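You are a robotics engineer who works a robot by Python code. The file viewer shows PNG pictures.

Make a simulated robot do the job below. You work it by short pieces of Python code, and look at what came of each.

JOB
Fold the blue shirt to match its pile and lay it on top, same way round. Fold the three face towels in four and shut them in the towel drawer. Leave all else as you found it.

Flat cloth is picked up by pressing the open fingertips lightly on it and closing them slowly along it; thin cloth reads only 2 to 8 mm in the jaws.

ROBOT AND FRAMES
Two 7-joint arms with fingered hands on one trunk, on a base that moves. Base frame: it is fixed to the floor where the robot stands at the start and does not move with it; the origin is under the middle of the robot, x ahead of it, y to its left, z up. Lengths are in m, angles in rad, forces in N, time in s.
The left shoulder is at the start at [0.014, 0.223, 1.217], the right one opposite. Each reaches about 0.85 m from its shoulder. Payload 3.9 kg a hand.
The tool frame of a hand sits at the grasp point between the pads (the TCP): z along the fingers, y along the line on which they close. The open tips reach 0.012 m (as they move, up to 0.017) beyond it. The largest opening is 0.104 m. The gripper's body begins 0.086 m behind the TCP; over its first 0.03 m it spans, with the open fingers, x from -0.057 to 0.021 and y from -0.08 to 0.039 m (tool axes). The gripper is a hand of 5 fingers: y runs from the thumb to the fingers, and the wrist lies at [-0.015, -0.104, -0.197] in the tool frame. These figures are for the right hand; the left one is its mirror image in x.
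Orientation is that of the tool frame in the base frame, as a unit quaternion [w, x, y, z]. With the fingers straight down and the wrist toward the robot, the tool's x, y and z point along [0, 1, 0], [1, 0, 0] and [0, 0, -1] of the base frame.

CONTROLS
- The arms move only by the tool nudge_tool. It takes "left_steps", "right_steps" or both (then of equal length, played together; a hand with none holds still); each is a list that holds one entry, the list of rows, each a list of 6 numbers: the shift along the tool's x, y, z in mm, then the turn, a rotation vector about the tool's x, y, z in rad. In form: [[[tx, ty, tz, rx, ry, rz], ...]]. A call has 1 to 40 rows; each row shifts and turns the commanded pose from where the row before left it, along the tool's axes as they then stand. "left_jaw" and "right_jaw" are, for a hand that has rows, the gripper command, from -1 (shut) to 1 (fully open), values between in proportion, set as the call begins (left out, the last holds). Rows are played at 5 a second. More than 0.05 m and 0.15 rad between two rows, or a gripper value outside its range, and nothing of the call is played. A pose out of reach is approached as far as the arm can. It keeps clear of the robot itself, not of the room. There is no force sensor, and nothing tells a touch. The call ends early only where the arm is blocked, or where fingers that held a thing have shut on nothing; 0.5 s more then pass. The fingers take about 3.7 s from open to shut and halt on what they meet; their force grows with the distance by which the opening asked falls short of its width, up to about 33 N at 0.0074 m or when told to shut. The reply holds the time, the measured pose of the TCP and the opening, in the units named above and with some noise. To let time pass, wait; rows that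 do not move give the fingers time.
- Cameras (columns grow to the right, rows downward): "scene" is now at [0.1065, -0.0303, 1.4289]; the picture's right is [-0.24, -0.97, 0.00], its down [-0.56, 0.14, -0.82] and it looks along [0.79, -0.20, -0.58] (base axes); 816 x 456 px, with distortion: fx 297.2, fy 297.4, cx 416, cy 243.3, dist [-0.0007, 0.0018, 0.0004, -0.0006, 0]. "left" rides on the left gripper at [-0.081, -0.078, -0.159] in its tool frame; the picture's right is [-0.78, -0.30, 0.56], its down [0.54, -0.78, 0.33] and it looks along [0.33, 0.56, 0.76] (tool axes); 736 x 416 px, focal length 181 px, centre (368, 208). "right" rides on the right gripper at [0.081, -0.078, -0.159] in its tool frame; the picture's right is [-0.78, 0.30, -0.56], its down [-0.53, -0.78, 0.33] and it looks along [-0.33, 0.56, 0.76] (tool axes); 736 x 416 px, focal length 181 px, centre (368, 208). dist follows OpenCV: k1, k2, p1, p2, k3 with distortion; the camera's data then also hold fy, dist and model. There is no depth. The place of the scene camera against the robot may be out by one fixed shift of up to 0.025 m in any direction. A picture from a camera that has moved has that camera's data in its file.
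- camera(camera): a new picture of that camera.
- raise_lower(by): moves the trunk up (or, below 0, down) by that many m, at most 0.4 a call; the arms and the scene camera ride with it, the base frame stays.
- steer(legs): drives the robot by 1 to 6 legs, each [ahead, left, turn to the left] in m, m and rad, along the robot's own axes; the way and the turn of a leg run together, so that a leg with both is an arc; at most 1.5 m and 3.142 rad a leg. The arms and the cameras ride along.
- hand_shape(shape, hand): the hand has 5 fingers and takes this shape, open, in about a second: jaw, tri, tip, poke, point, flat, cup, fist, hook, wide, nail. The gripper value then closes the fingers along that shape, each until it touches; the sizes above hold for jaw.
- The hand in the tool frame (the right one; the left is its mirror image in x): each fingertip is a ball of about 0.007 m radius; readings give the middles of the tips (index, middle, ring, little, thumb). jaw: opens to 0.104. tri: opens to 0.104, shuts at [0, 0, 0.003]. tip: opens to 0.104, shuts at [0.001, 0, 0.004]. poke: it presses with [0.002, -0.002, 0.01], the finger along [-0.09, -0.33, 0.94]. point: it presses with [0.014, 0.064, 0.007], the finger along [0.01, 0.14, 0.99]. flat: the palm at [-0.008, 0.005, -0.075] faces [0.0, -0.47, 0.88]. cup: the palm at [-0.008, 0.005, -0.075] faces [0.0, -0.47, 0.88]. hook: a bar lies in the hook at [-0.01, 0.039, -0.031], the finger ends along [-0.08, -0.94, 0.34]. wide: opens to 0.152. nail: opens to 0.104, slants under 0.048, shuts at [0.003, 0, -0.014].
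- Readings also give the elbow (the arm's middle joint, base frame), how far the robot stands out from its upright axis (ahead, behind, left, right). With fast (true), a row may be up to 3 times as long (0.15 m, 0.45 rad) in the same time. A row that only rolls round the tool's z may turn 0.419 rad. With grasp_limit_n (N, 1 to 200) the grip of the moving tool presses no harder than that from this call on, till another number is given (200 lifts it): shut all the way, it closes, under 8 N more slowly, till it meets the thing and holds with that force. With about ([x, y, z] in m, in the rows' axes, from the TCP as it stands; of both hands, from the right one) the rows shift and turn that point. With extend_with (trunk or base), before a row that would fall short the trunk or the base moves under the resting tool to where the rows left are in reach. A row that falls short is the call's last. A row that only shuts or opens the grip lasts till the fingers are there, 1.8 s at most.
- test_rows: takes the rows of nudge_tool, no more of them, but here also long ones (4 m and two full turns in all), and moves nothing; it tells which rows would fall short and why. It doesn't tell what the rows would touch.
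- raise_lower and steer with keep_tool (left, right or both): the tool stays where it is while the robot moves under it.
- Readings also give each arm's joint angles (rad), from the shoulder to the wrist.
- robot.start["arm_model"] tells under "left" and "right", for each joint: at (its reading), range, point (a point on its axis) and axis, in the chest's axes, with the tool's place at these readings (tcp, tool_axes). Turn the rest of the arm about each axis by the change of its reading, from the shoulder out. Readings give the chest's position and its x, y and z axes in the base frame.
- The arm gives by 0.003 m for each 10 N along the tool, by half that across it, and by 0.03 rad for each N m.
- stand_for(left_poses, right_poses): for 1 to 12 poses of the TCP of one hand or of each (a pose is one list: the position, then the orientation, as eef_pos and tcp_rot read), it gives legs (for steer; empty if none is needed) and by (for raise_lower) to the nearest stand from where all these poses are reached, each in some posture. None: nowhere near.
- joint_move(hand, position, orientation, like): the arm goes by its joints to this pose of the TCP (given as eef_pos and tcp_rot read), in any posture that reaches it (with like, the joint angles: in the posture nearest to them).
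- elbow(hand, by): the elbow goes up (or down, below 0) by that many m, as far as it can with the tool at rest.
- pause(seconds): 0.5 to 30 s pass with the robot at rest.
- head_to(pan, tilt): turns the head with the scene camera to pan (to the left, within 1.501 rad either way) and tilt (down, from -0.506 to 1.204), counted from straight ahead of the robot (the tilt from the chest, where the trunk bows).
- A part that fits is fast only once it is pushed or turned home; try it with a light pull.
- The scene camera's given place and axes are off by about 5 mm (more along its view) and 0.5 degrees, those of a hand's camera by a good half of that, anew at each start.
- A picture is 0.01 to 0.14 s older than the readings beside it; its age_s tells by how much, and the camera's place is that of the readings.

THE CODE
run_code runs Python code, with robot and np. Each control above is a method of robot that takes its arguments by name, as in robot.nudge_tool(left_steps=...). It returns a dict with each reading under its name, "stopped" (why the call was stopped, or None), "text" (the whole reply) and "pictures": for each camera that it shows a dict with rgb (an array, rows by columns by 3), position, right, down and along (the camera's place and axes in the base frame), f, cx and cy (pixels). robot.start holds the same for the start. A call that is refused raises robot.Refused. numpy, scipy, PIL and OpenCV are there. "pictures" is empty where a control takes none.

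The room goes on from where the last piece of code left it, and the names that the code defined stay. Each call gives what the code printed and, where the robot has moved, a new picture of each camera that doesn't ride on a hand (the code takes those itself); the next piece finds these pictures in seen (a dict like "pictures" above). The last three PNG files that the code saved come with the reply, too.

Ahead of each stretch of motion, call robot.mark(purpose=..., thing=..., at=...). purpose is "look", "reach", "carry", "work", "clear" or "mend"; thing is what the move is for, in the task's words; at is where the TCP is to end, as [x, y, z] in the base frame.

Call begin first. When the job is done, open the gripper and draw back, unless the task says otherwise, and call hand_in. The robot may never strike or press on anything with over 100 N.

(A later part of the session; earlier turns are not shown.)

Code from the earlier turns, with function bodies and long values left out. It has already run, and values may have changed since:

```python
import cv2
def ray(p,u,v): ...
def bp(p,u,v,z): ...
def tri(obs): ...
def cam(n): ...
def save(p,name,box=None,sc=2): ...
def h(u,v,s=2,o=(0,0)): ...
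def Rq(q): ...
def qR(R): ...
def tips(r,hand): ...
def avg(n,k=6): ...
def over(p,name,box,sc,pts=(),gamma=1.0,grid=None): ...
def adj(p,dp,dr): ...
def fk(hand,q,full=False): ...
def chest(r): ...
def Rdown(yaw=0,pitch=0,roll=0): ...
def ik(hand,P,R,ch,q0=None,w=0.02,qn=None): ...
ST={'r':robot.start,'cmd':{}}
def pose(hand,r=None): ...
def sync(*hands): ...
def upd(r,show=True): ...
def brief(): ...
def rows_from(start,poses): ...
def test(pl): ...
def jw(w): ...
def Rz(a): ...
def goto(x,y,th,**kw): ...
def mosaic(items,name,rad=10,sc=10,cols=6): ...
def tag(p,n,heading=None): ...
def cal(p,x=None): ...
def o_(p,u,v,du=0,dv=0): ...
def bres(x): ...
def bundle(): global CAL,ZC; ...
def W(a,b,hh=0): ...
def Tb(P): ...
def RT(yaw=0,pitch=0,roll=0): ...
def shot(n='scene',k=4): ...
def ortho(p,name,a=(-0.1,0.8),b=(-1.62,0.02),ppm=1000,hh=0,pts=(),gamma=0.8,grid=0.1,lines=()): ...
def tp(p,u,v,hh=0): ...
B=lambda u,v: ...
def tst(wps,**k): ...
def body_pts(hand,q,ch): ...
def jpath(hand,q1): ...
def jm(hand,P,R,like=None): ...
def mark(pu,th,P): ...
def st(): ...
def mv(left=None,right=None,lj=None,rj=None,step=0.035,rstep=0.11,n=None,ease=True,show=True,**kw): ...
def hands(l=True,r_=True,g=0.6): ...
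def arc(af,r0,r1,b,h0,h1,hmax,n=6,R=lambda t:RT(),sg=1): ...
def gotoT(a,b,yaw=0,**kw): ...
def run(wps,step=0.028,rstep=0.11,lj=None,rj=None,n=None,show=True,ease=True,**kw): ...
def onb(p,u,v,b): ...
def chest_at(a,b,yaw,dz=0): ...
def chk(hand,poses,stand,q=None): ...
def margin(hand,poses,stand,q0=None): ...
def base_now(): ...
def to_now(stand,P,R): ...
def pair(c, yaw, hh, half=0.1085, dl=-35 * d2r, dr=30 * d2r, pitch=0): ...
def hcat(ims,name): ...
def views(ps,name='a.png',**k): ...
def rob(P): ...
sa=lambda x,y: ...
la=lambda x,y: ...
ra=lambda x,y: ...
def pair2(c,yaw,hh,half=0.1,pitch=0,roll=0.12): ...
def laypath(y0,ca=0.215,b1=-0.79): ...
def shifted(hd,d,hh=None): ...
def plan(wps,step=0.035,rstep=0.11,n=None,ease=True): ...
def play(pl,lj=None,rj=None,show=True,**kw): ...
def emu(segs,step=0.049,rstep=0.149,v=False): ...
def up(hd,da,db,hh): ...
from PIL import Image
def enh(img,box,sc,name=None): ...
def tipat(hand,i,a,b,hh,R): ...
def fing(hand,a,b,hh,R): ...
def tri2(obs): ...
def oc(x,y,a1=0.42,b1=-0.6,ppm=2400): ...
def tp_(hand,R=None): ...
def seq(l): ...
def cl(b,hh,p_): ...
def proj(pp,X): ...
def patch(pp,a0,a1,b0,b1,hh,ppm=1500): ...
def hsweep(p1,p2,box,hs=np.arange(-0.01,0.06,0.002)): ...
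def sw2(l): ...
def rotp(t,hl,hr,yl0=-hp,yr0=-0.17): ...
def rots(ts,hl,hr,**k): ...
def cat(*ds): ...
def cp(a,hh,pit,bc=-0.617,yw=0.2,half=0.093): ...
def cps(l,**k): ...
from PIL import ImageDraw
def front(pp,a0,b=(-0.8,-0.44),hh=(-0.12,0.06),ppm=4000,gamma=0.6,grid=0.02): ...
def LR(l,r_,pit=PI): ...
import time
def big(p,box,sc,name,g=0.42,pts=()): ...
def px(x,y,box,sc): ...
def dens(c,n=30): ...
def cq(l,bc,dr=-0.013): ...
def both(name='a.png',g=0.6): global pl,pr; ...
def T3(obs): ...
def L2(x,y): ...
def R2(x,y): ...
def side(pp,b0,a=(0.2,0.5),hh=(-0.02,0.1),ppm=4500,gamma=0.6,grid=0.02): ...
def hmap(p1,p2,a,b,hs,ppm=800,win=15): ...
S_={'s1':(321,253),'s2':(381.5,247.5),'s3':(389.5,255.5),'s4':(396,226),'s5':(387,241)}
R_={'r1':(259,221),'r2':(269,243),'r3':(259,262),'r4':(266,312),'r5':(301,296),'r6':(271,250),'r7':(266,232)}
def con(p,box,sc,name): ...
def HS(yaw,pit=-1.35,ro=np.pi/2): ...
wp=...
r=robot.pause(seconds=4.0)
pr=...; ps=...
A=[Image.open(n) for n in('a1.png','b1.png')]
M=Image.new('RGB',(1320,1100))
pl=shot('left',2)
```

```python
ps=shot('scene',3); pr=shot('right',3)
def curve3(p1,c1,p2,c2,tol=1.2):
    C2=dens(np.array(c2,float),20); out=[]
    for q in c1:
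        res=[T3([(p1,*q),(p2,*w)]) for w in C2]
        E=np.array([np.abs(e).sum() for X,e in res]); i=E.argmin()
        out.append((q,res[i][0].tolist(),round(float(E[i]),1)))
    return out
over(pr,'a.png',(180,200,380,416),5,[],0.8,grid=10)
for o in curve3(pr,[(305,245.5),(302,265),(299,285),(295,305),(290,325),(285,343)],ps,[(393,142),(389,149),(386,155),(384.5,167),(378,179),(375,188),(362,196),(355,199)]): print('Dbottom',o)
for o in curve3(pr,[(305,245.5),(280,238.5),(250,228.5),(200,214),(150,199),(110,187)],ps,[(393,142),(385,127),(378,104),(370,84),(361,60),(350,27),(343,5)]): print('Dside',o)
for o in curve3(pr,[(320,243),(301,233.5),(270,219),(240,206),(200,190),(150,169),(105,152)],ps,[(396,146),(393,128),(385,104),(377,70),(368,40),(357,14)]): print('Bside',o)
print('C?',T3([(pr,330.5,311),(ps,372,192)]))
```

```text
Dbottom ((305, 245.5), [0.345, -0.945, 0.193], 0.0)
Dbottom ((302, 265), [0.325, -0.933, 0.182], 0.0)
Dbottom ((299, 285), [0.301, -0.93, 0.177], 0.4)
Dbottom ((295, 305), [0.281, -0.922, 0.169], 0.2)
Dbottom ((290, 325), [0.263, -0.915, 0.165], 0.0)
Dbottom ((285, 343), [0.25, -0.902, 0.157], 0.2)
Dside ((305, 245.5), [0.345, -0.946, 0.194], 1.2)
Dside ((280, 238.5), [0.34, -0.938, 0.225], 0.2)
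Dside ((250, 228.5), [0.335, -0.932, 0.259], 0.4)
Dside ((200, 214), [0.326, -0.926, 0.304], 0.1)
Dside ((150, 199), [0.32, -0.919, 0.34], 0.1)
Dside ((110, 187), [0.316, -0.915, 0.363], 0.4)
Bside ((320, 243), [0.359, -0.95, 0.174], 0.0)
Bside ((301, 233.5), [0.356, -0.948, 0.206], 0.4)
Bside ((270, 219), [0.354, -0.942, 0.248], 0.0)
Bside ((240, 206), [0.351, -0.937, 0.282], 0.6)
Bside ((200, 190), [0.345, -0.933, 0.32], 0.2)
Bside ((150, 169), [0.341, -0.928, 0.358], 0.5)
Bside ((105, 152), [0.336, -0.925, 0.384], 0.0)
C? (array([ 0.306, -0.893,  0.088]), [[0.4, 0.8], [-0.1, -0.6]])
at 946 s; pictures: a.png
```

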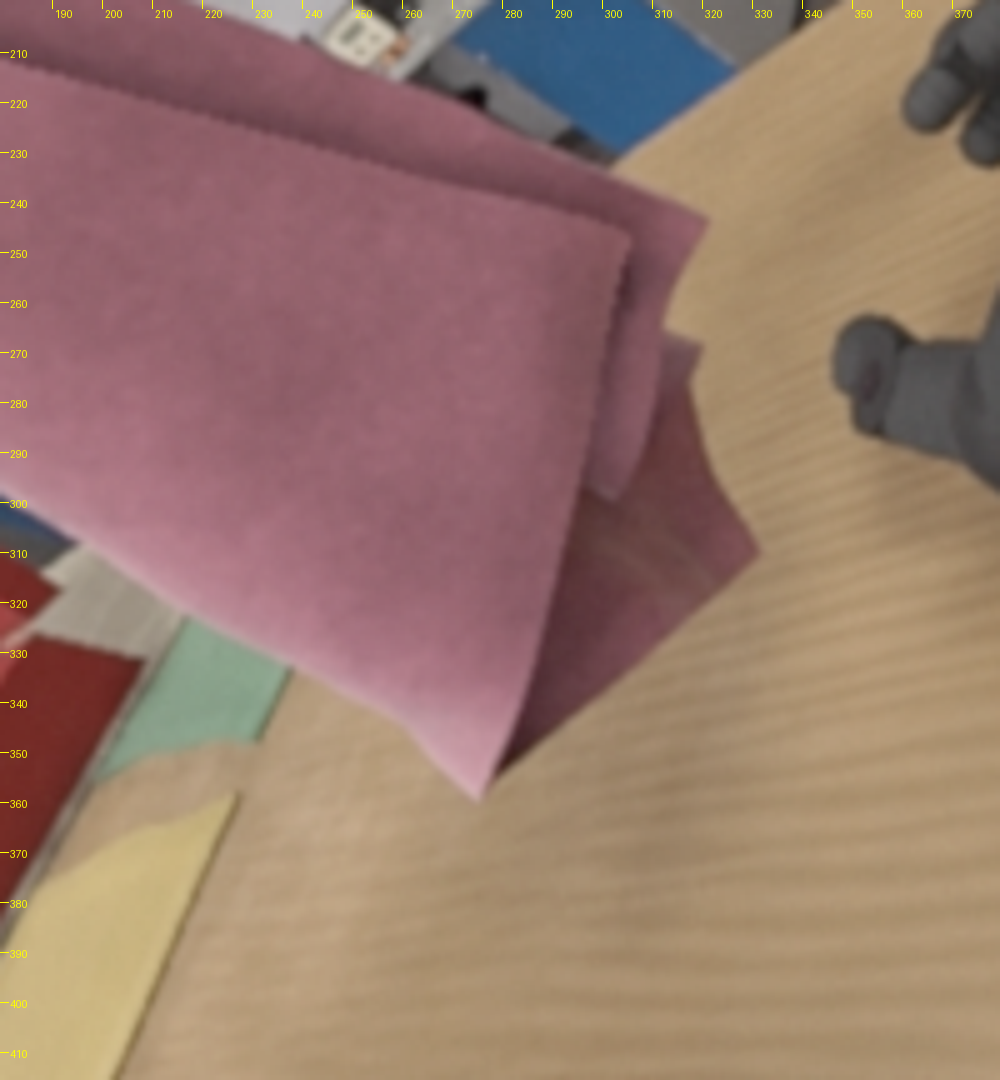

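```python
Sn=(-0.2002,-0.9916,-0.0025)
wp={'left':[(W(0.275,-0.89,0.44),RT(-1.95,-1.0)),(W(0.21,-0.89,0.44),RT(-2.45,-1.0))],
    'right':[(W(0.24,-1.045,0.18),HS(1.45,-1.45)),(W(0.185,-1.02,0.178),HS(1.8,-1.57))]}
print(emu([(Sn,wp)])); print(emu([(Sn,{'right':wp['right']+[(W(0.165,-0.925,0.178),HS(1.8,-1.57))]})]))
run(wp,rstep=0.05)
r=robot.pause(seconds=4.0); upd(r,False); brief()
ps=shot('scene',3); over(ps,'a.png',(290,130,480,290),6,[],0.8,grid=10)
pr=shot('right',3); over(pr,'b.png',(200,150,420,370),5,[],0.8,grid=10)
```

```text
(8, 'every row is in reach')
(7, 'every row is in reach')
t 951.8
left T [ 0.2072 -0.8885  0.4405] err [-2.8  1.5  0.5] rot [-0.001  0.004  0.001] w 0.0 tips h [443.2, 439.2, 440.4, 448.5, 433.4]
right T [ 0.1849 -1.0206  0.1774] err [-0.1 -0.6 -0.6] rot [-0.001  0.002 -0.004] w 0.0413 tips h [183.8, 166.4, 151.1, 134.6, 177.2]
t 956.2 stopped None base [0.4309, -1.1666, -0.062] chest [0.4079, -1.1644, 1.2175] out [0.64, 0.35, 0.43, 0.54]
  left [0.8437, -1.0878, 1.2245] w 0.0 err [-2.6  1.8  0.5] q [1.751, 0.483, -1.833, 1.002, 0.279, 1.963, 1.522] el [0.763, -0.827, 1.261]
  right [0.8135, -1.2184, 0.9614] w 0.0413 err [-0.1 -0.5 -0.6] q [0.986, 0.925, -1.721, 1.848, 0.871, 0.471, 1.684] el [0.592, -1.649, 1.095]
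at 956 s; pictures: scene, a.png, b.png
```

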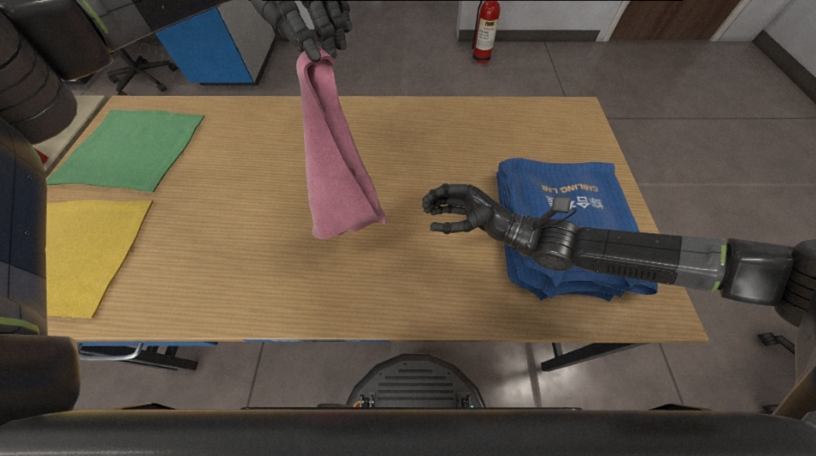

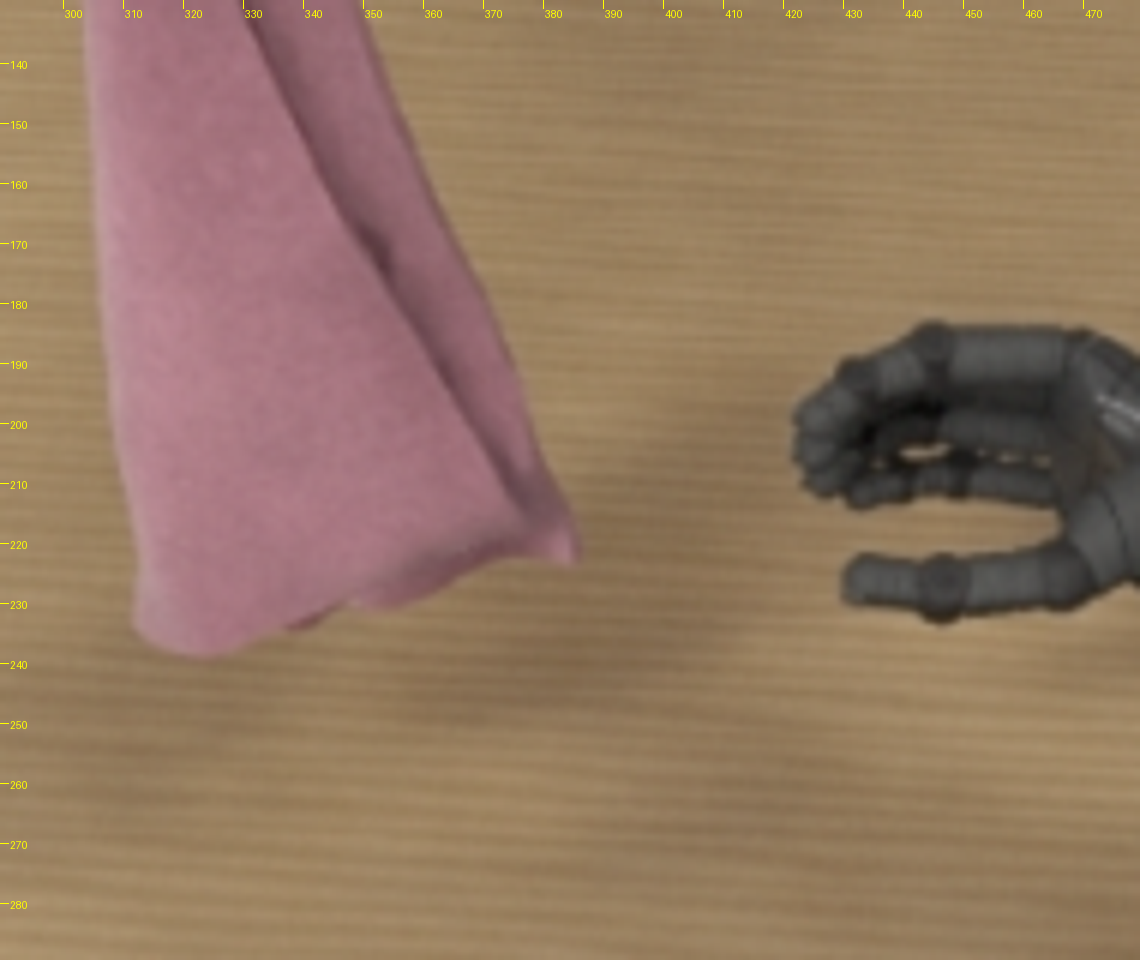

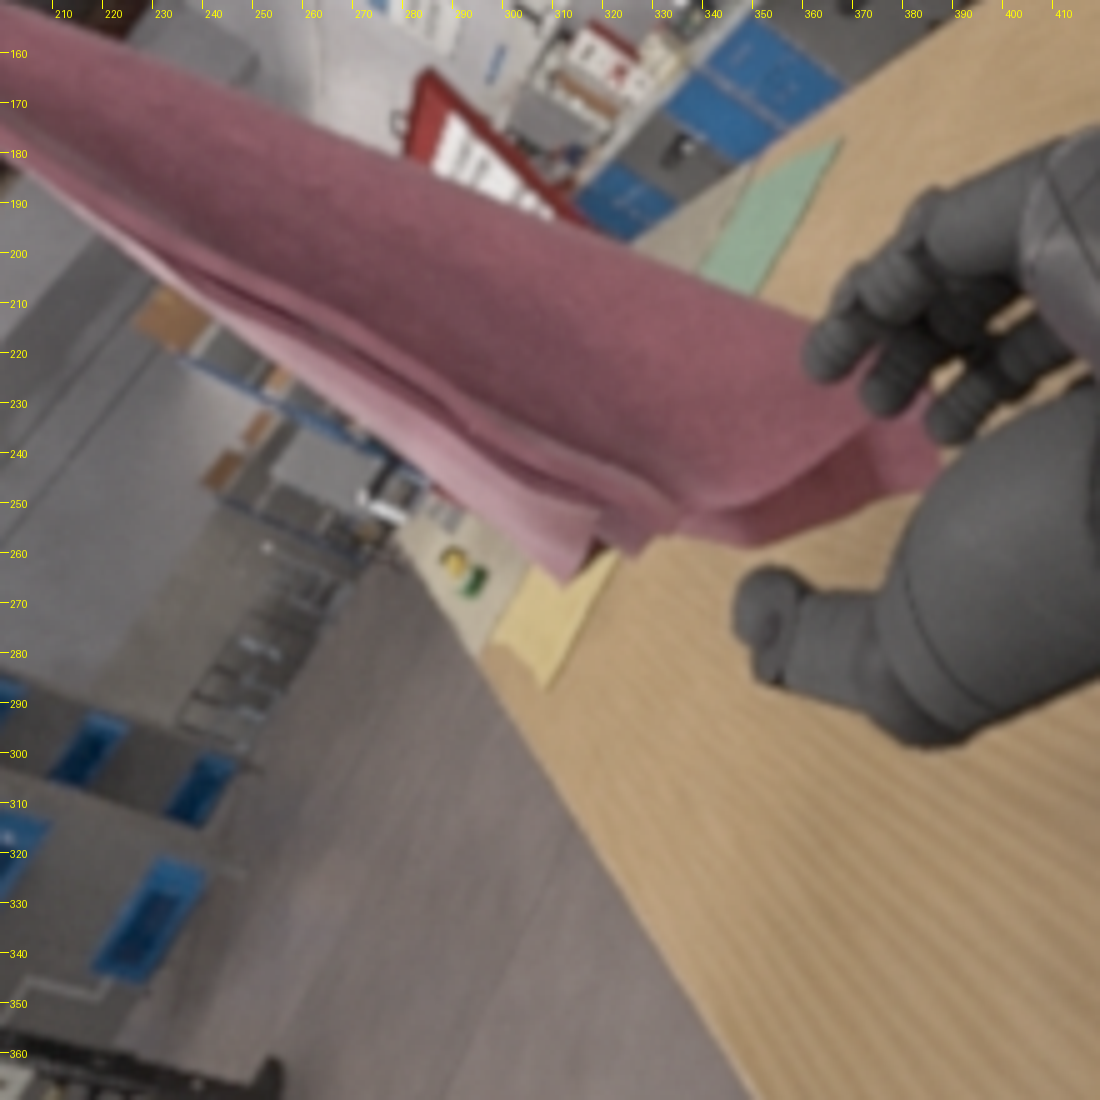

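```python
ps=shot('scene',4); pr=shot('right',4)
con(ps,(345,190,400,240),14,'a0.png'); con(pr,(285,215,355,275),12,'b0.png')
A=[Image.open(n) for n in('a0.png','b0.png')]; M=Image.new('RGB',(1620,720)); M.paste(A[0],(0,0)); M.paste(A[1],(780,0)); M.save('a.png')
print('B',T3([(ps,385.3,223),(pr,335.5,252.5)]))
print('D',T3([(ps,376.5,218),(pr,319,252)]))
print('B fold',T3([(ps,355,230.5),(pr,326.5,260.5)]))
print('D fold',T3([(ps,320,238),(pr,312.5,266)]))
r=ST['r']; print('thumb',T3([(ps,433,226.5),(pr,353,270)]),np.round(Tb(tips(r,'right')[4]),4)); print('index',T3([(ps,425,200),(pr,365.5,221)]),np.round(Tb(tips(r,'right')[0]),4))
print(proj(pr,tips(r,'right')),proj(ps,tips(r,'right')))
```

```text
B (array([ 0.169, -0.939,  0.172]), [[-0.2, -1.6], [0.2, 2.1]])
D (array([ 0.162, -0.926,  0.192]), [[0.0, 0.1], [-0.0, -0.2]])
B fold (array([ 0.157, -0.884,  0.163]), [[-0.1, -0.8], [0.1, 0.9]])
D fold (array([ 0.14 , -0.825,  0.164]), [[-0.1, -0.4], [0.0, 0.4]])
thumb (array([ 0.156, -1.023,  0.178]), [[-0.1, -0.5], [0.1, 0.9]]) [ 0.1569 -1.0244  0.1772]
index (array([ 0.209, -1.01 ,  0.183]), [[-0.0, -0.3], [0.0, 0.4]]) [ 0.2104 -1.0108  0.1838]
[[366.0806 219.6106]
 [377.7048 227.4843]
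 [390.5545 232.4861]
 [407.5925 236.0322]
 [354.8814 270.0855]] [[425.5841 198.6609]
 [425.0818 204.4492]
 [427.4042 208.4982]
 [432.1537 211.7291]
 [433.7041 225.6189]]
at 956 s; pictures: a0.png, b0.png, a.png
```

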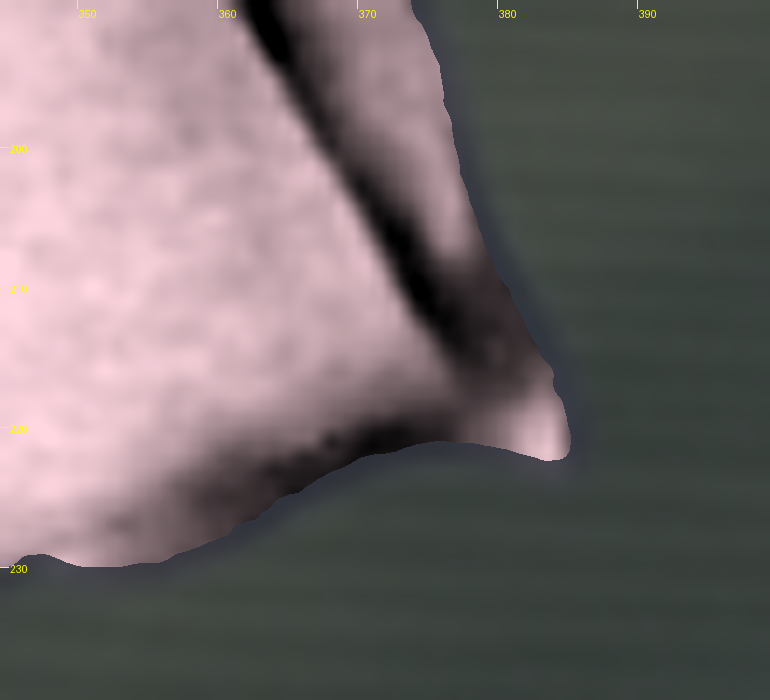

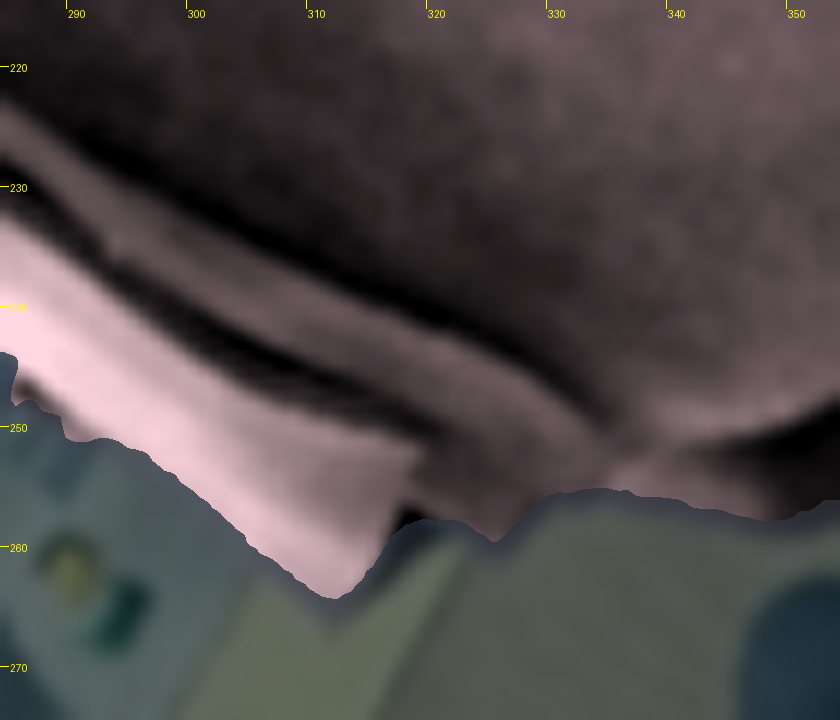

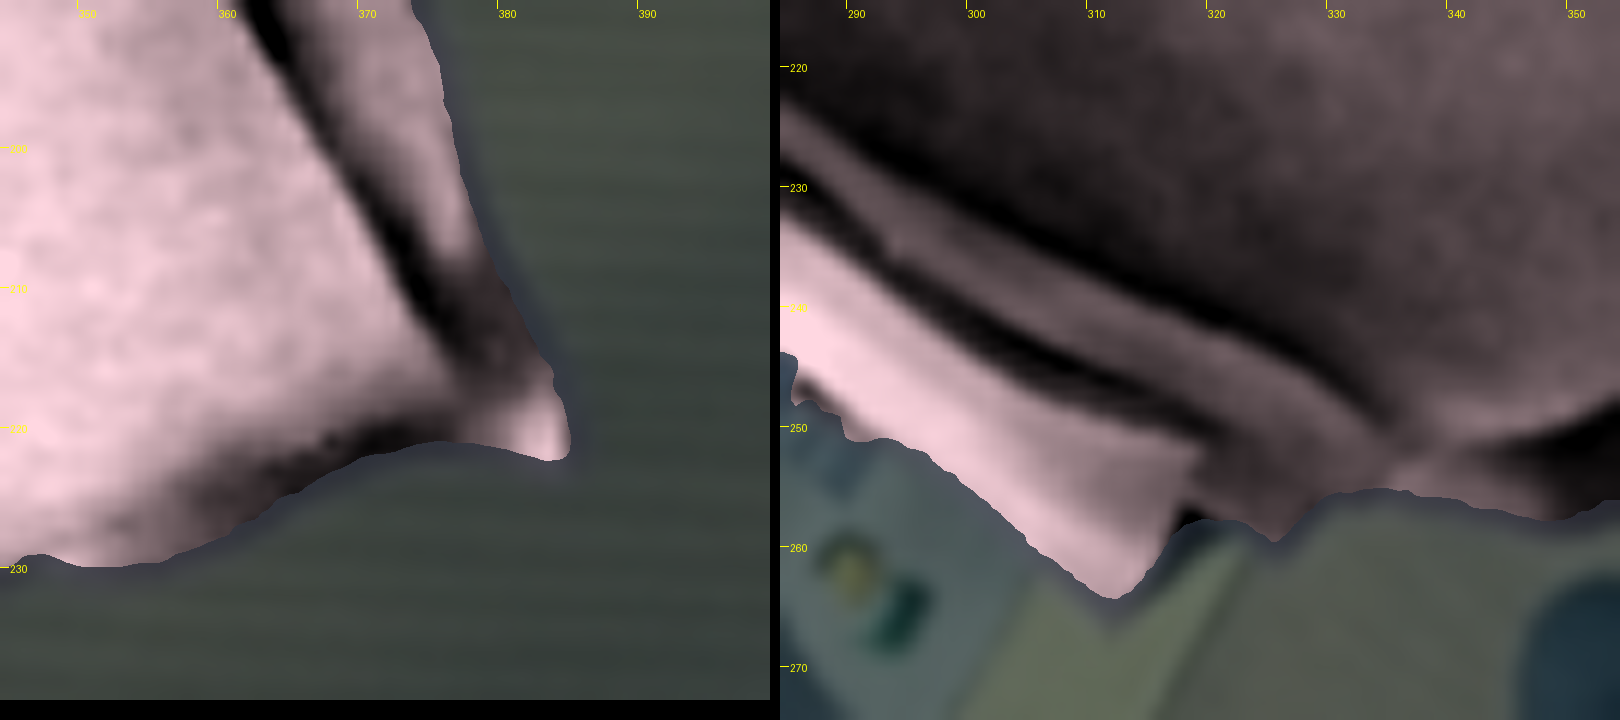

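```python
Rr=HS(1.8,-1.57)
mark('reach','pink face towel',W(0.168,-0.928,0.179))
run({'right':[(W(0.177,-0.965,0.179),Rr),(W(0.168,-0.928,0.179),Rr)]},rj=0.028,step=0.012)
ps=shot('scene',3); pr=shot('right',3)
A=[over(ps,None,(335,180,415,250),10,[],0.8,grid=10),over(pr,None,(310,200,400,290),8,[],0.7,grid=10)]
M=Image.new('RGB',(1530,720)); M.paste(A[0],(0,0)); M.paste(A[1],(810,0)); M.save('a.png')
```

```text
t 958.7
left T [ 0.2073 -0.8878  0.4404] err [-2.7  2.2  0.4] rot [-0.004  0.006 -0.002] w 0.0 tips h [443.1, 439.1, 440.3, 448.4, 433.3]
right T [ 0.1675 -0.9281  0.1784] err [-0.5 -0.1 -0.6] rot [-0.001  0.002 -0.004] w 0.0278 tips h [183.9, 167.3, 151.7, 135.7, 178.0]
at 959 s; pictures: scene, a.png
```

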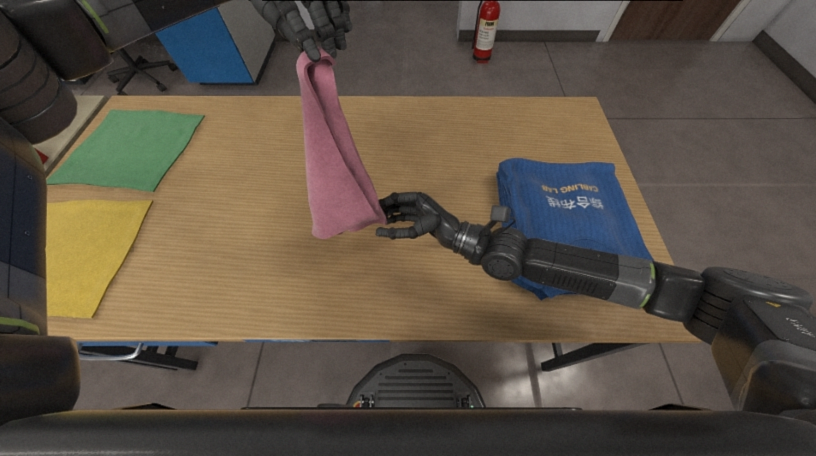

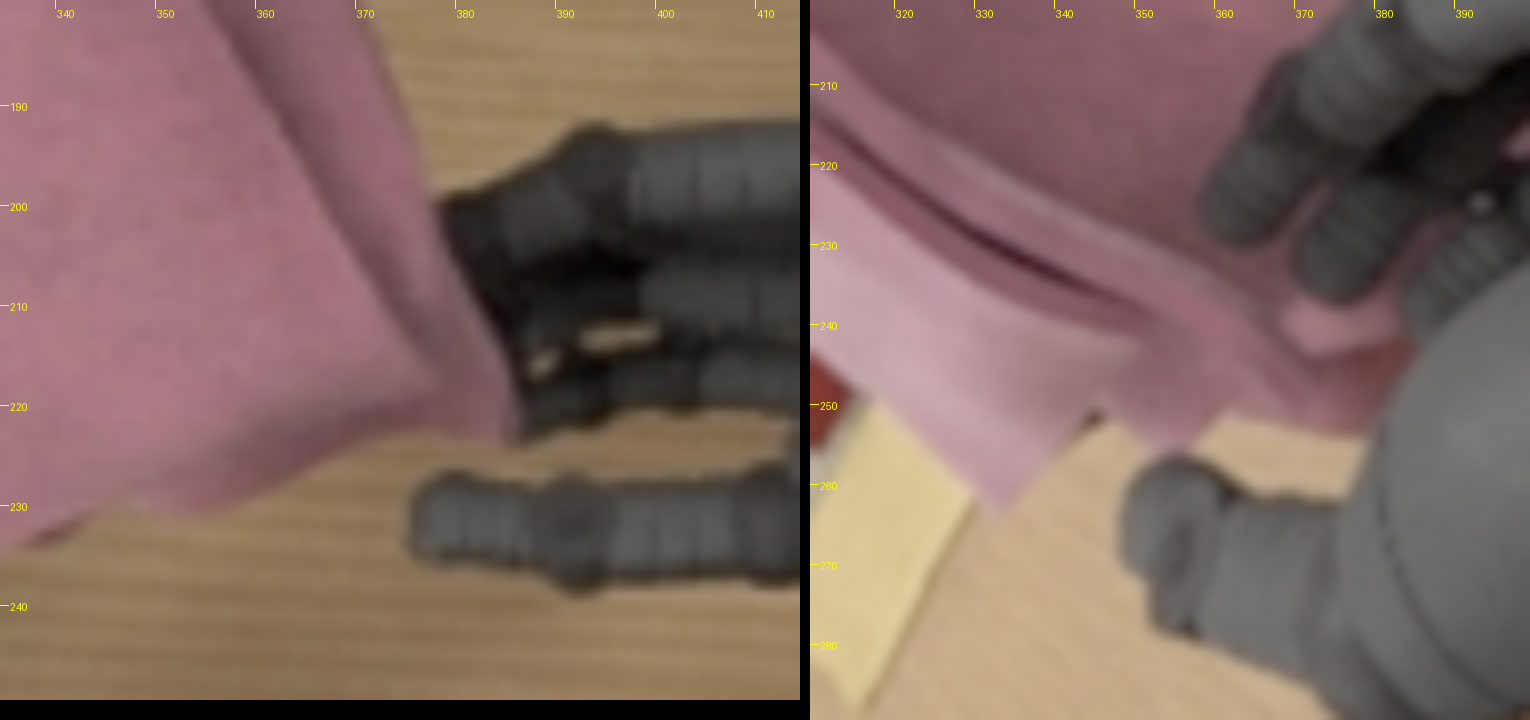

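```python
print('B',T3([(ps,385.6,223.3),(pr,370,249.5)]),'D',T3([(ps,377.8,218),(pr,351,242.5)]))
mv(right=[(W(0.169,-0.9255,0.1785),Rr)],n=7,ease=False,rj=0)
mark('work','pink face towel',W(0.22,-1.08,0.38))
run({'right':[(W(0.185,-0.995,0.20),HS(1.7,-1.5))]},step=0.012)
ps=shot('scene',3); pr=shot('right',3)
A=[over(ps,None,(290,100,470,260),4.5,[],0.8,grid=10),over(pr,None,(220,130,420,310),4,[],0.7,grid=10)]
M=Image.new('RGB',(1620,720)); M.paste(A[0],(0,0)); M.paste(A[1],(815,0)); M.save('a.png')
```

```text
B (array([ 0.162, -0.94 ,  0.176]), [[-0.0, 0.0], [-0.0, 0.0]]) D (array([ 0.161, -0.928,  0.193]), [[0.0, 0.4], [-0.1, -0.6]])
t 961.7
left T [ 0.2074 -0.8877  0.4404] err [-2.6  2.3  0.4] rot [-0.004  0.006 -0.002] w 0.0 tips h [443.1, 439.1, 440.3, 448.4, 433.3]
right T [ 0.1687 -0.9259  0.1775] err [-0.3 -0.4 -1. ] rot [-0.001  0.002 -0.004] w 0.0 tips h [183.8, 168.9, 149.6, 134.9, 179.0]
t 965.1
left T [ 0.2072 -0.8884  0.4404] err [-2.8  1.6  0.4] rot [-0.001  0.004  0.001] w 0.0 tips h [443.1, 439.1, 440.3, 448.4, 433.3]
right T [ 0.1849 -0.9948  0.1987] err [-0.1  0.2 -1.3] rot [ 0.005  0.003 -0.002] w 0.0 tips h [204.7, 189.8, 170.8, 156.9, 200.1]
at 967 s; pictures: scene, a.png
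```

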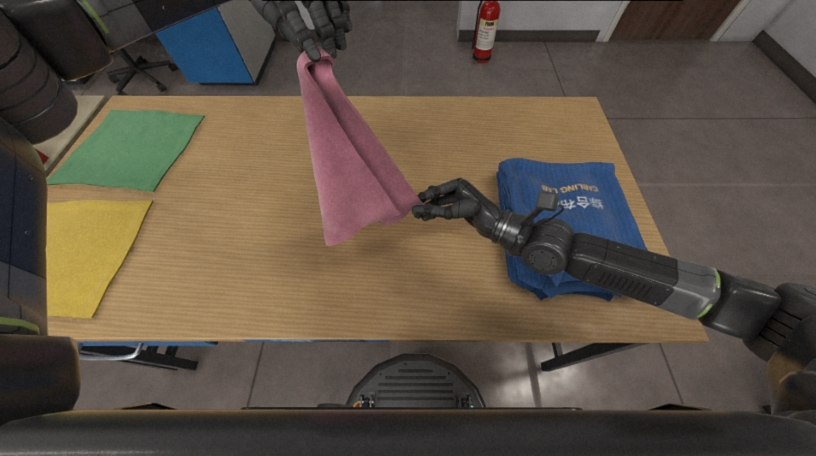

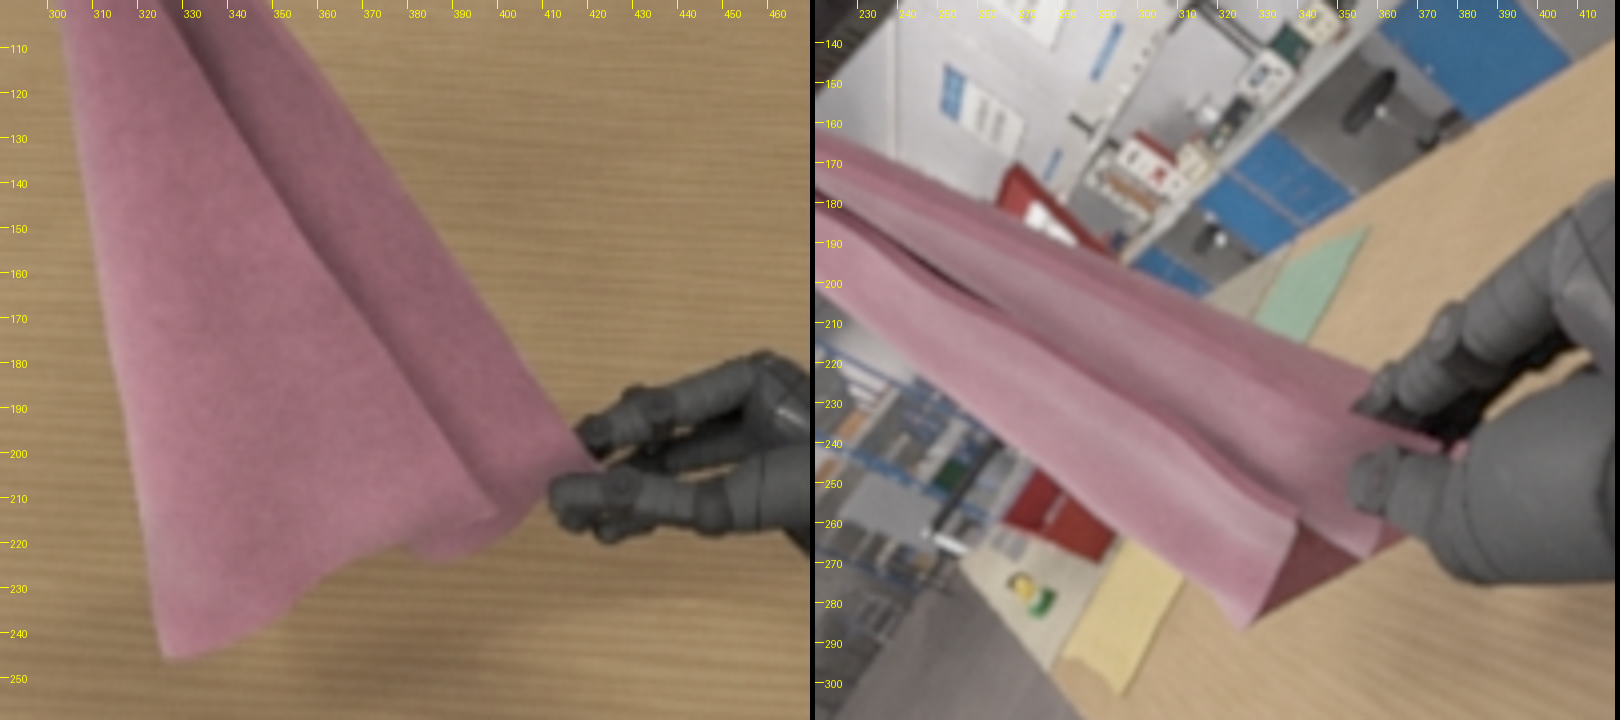

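```python
from scipy.spatial.transform import Rotation as Rot, Slerp
def sl(Ra,Rb,t): return Slerp([0,1],Rot.from_matrix([Ra,Rb]))([t]).as_matrix()[0]
Ra=ST['cmd']['right'][1]; Rb=RT(0.0,-0.45)
wp={'left':[(W(0.24,-0.85,0.41),RT(-1.55,-0.85)),(W(0.225,-0.81,0.372),RT(-0.6,-0.55)),(W(0.19,-0.79,0.345),RT(0.25,-0.25))],
    'right':[(W(0.21,-1.04,0.25),sl(Ra,Rb,0.33)),(W(0.205,-1.056,0.305),sl(Ra,Rb,0.67)),(W(0.19,-1.048,0.345),Rb)]}
run(wp,rstep=0.10)
r=robot.pause(seconds=2.0); upd(r,False); brief()
ps=shot('scene',3); over(ps,'a.png',(230,20,560,320),4,[],0.8,grid=20)
both('b.png',0.8)
```

```text
NOT RUN: left hand would fall short: row 19, 20, 21, 22, 23, 24, 25, 26, 27, 28, 29 (row 19: joint 3, 7 at its end (1 is at the shoulder); short by 0.005 m and 0.105 rad; another posture of the arm reaches the last pose; with extend_with the robot looks for a place from which the rows are in reach)
Traceback (most recent call last):
  File "code183", line 6, in <module>
    run(wp,rstep=0.10)
    ~~~^^^^^^^^^^^^^^^
  File "code29", line 6, in run
    print('NOT RUN:',' | '.join(l for l in rr['text'].split('\n') if 'fingertips at' not in l)); raise RuntimeError('out of reach')
                                                                                                 ^^^^^^^^^^^^^^^^^^^^^^^^^^^^^^^^^^
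RuntimeError: out of reach
at 967 s; pictures: scene
```

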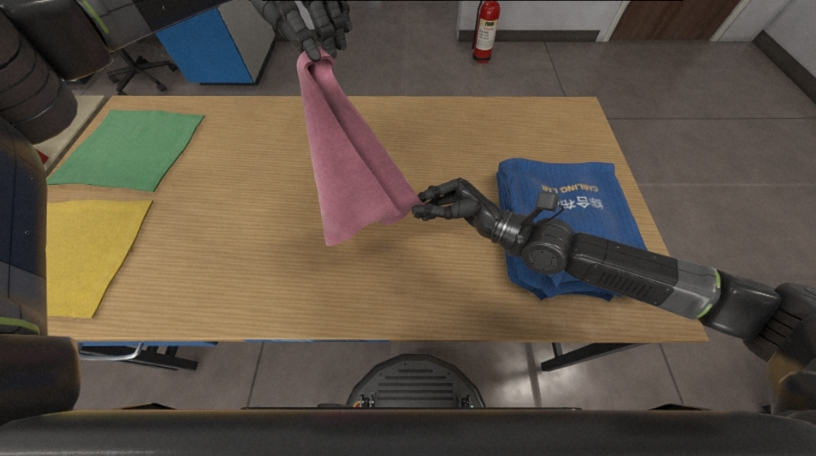

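```python
def t_(wp):
    pl_=plan(wp,0.028,0.1,None,True)
    rr=robot.test_rows(**{hd+'_steps':[rows_from(ST['cmd'][hd],p_[:40])] for hd,p_ in pl_.items()})
    return len(next(iter(pl_.values()))),' | '.join(l.split('; with extend')[0] for l in rr['text'].split('\n') if 'fingertips at' not in l)[-200:]
for a_ in(0.2,0.28,0.36):
  for mid in(-1.0,-0.5,-0.2):
    for end in((0.2,-0.3),(-0.1,-0.6)):
        wp={'left':[(W(0.28,-0.85,0.41),RT(-1.55,(mid-1)/2)),(W((0.28+a_)/2+0.02,-0.81,0.372),RT(-0.7,mid)),(W(a_,-0.79,0.345),RT(*end))]}
        print(a_,mid,end,t_(wp))
```

```text
0.2 -1.0 (0.2, -0.3) (31, 'left hand would fall short: row 25, 26, 27, 28, 29, 31 (row 25: joint 4 at its end (1 is at the shoulder); short by 0.007 m and 0.105 rad; another posture of the arm reaches the last pose')
0.2 -1.0 (-0.1, -0.6) (27, 'left hand would fall short: row 23, 24, 25, 26, 27 (row 23: joint 4 at its end (1 is at the shoulder); short by 0.005 m and 0.035 rad; the last pose is in reach with the trunk moved by -0.2 m')
0.2 -0.5 (0.2, -0.3) (29, 'and would fall short: row 19, 20, 21, 22, 23, 24, 25, 26, 27, 28 (row 19: joint 3, 7 at its end (1 is at the shoulder); short by 0.006 m and 0.105 rad; another posture of the arm reaches the last pose')
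0.2 -0.5 (-0.1, -0.6) (26, 'and would fall short: row 19, 20, 21, 22, 23, 24, 25, 26 (row 19: joint 3, 7 at its end (1 is at the shoulder); short by 0.006 m and 0.087 rad; the last pose is in reach with the trunk moved by -0.2 m')
0.2 -0.2 (0.2, -0.3) (30, 'and would fall short: row 20, 21, 22, 23, 24, 25, 26, 27, 28, 29 (row 20: joint 3, 7 at its end (1 is at the shoulder); short by 0.005 m and 0.087 rad; another posture of the arm reaches the last pose')
0.2 -0.2 (-0.1, -0.6) (28, 'would fall short: row 20, 21, 22, 23, 24, 25, 26, 27, 28 (row 20: joint 3, 7 at its end (1 is at the shoulder); short by 0.006 m and 0.087 rad; the last pose is in reach with the trunk moved by -0.2 m')
0.28 -1.0 (0.2, -0.3) (31, 'every row is in reach')
0.28 -1.0 (-0.1, -0.6) (27, 'every row is in reach')
0.28 -0.5 (0.2, -0.3) (29, 'ft hand would fall short: row 20, 21, 22, 23, 24, 25, 26, 27, 28 (row 20: joint 3, 7 at its end (1 is at the shoulder); short by 0.004 m and 0.087 rad; another posture of the arm reaches the last pose')
0.28 -0.5 (-0.1, -0.6) (26, 'left hand would fall short: row 20, 21, 22, 23, 24, 25 (row 20: joint 3, 7 at its end (1 is at the shoulder); short by 0.005 m and 0.087 rad; another posture of the arm reaches the last pose')
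0.28 -0.2 (0.2, -0.3) (30, 'ft hand would fall short: row 21, 22, 23, 24, 25, 26, 27, 28, 29 (row 21: joint 3, 7 at its end (1 is at the shoulder); short by 0.005 m and 0.105 rad; another posture of the arm reaches the last pose')
0.28 -0.2 (-0.1, -0.6) (28, 'left hand would fall short: row 21, 22, 23, 24, 25, 26, 27 (row 21: joint 3, 7 at its end (1 is at the shoulder); short by 0.005 m and 0.087 rad; another posture of the arm reaches the last pose')
0.36 -1.0 (0.2, -0.3) (31, 'every row is in reach')
0.36 -1.0 (-0.1, -0.6) (27, 'every row is in reach')
0.36 -0.5 (0.2, -0.3) (29, 'ft hand would fall short: row 20, 21, 22, 23, 24, 25, 26, 27, 28 (row 20: joint 3, 7 at its end (1 is at the shoulder); short by 0.004 m and 0.087 rad; another posture of the arm reaches the last pose')
0.36 -0.5 (-0.1, -0.6) (26, 'left hand would fall short: row 20, 21, 22, 23, 24, 25 (row 20: joint 3 at its end (1 is at the shoulder); short by 0.006 m and 0.087 rad; another posture of the arm reaches the last pose')
0.36 -0.2 (0.2, -0.3) (30, 'left hand would fall short: row 22, 23, 24, 25, 26, 27, 28, 29 (row 22: joint 3, 7 at its end (1 is at the shoulder); short by 0.004 m and 0.087 rad; another posture of the arm reaches the last pose')
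0.36 -0.2 (-0.1, -0.6) (28, 'left hand would fall short: row 22, 23, 24, 25, 26, 27 (row 22: joint 3, 7 at its end (1 is at the shoulder); short by 0.005 m and 0.087 rad; another posture of the arm reaches the last pose')
at 967 s; pictures: scene
```

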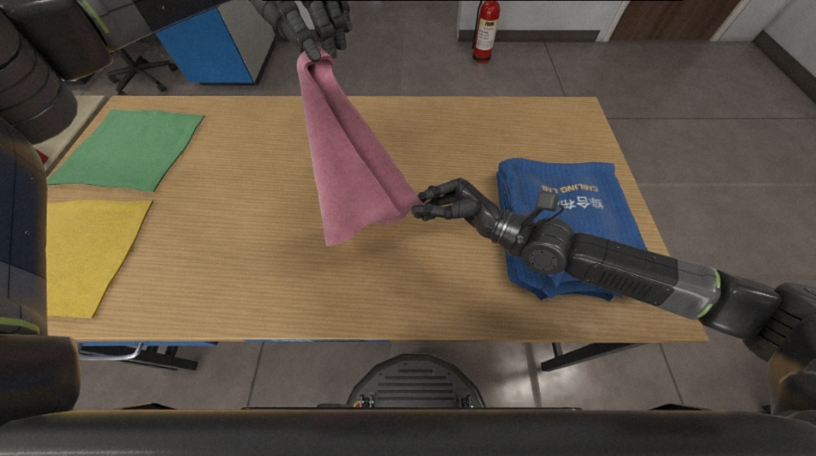

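```python
wp={'left':[(W(0.28,-0.85,0.41),RT(-1.55,-1.0)),(W(0.30,-0.81,0.372),RT(-0.7,-1.0)),(W(0.28,-0.79,0.345),RT(0.2,-0.3))],
    'right':[(W(0.25,-1.04,0.25),sl(Ra,Rb,0.33)),(W(0.285,-1.056,0.305),sl(Ra,Rb,0.67)),(W(0.28,-1.048,0.345),Rb)]}
ext={'left':[(W(0.28,-0.79,0.28),RT(0.2,-0.3)),(W(0.43,-0.79,0.16),RT(0.2,-0.2)),(W(0.28,-0.79,0.025),RT(0.3,-0.25))],'right':[(W(0.28,-1.05,0.28),Rb),(W(0.43,-1.05,0.16),Rb),(W(0.28,-1.05,0.025),Rb)]}
print(emu([(Sn,cat(wp,ext))]))
run(wp,rstep=0.10)
r=robot.pause(seconds=2.0); upd(r,False); brief()
ps=shot('scene',3); over(ps,'a.png',(230,0,560,300),4,[],0.8,grid=20)
both('b.png',0.8)
```

```text
(29, 'every row is in reach')
t 974.4
left T [ 0.2773 -0.7889  0.3449] err [-2.7  1.1 -0.1] rot [ 0.002 -0.     0.004] w 0.0 tips h [342.1, 340.8, 345.9, 357.6, 340.8]
right T [ 0.28   -1.0479  0.3443] err [ 0.   0.1 -0.7] rot [0.002 0.002 0.   ] w 0.0 tips h [343.2, 341.8, 343.9, 354.9, 338.3]
t 976.8 stopped None base [0.4309, -1.1666, -0.062] chest [0.4075, -1.1634, 1.2188] out [0.51, 0.35, 0.48, 0.42]
  left [0.9195, -0.9926, 1.129] w 0.0 err [-2.6  1.4  0. ] q [1.03, 0.618, -0.635, 2.234, 0.447, -1.979, 0.956] el [0.711, -0.778, 1.088]
  right [0.9067, -1.2513, 1.1283] w 0.0 err [-0.1  0.2 -0.7] q [1.29, 0.454, -1.108, 2.194, 0.377, -1.84, 1.234] el [0.716, -1.534, 1.14]
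at 977 s; pictures: scene, a.png, b.png
```

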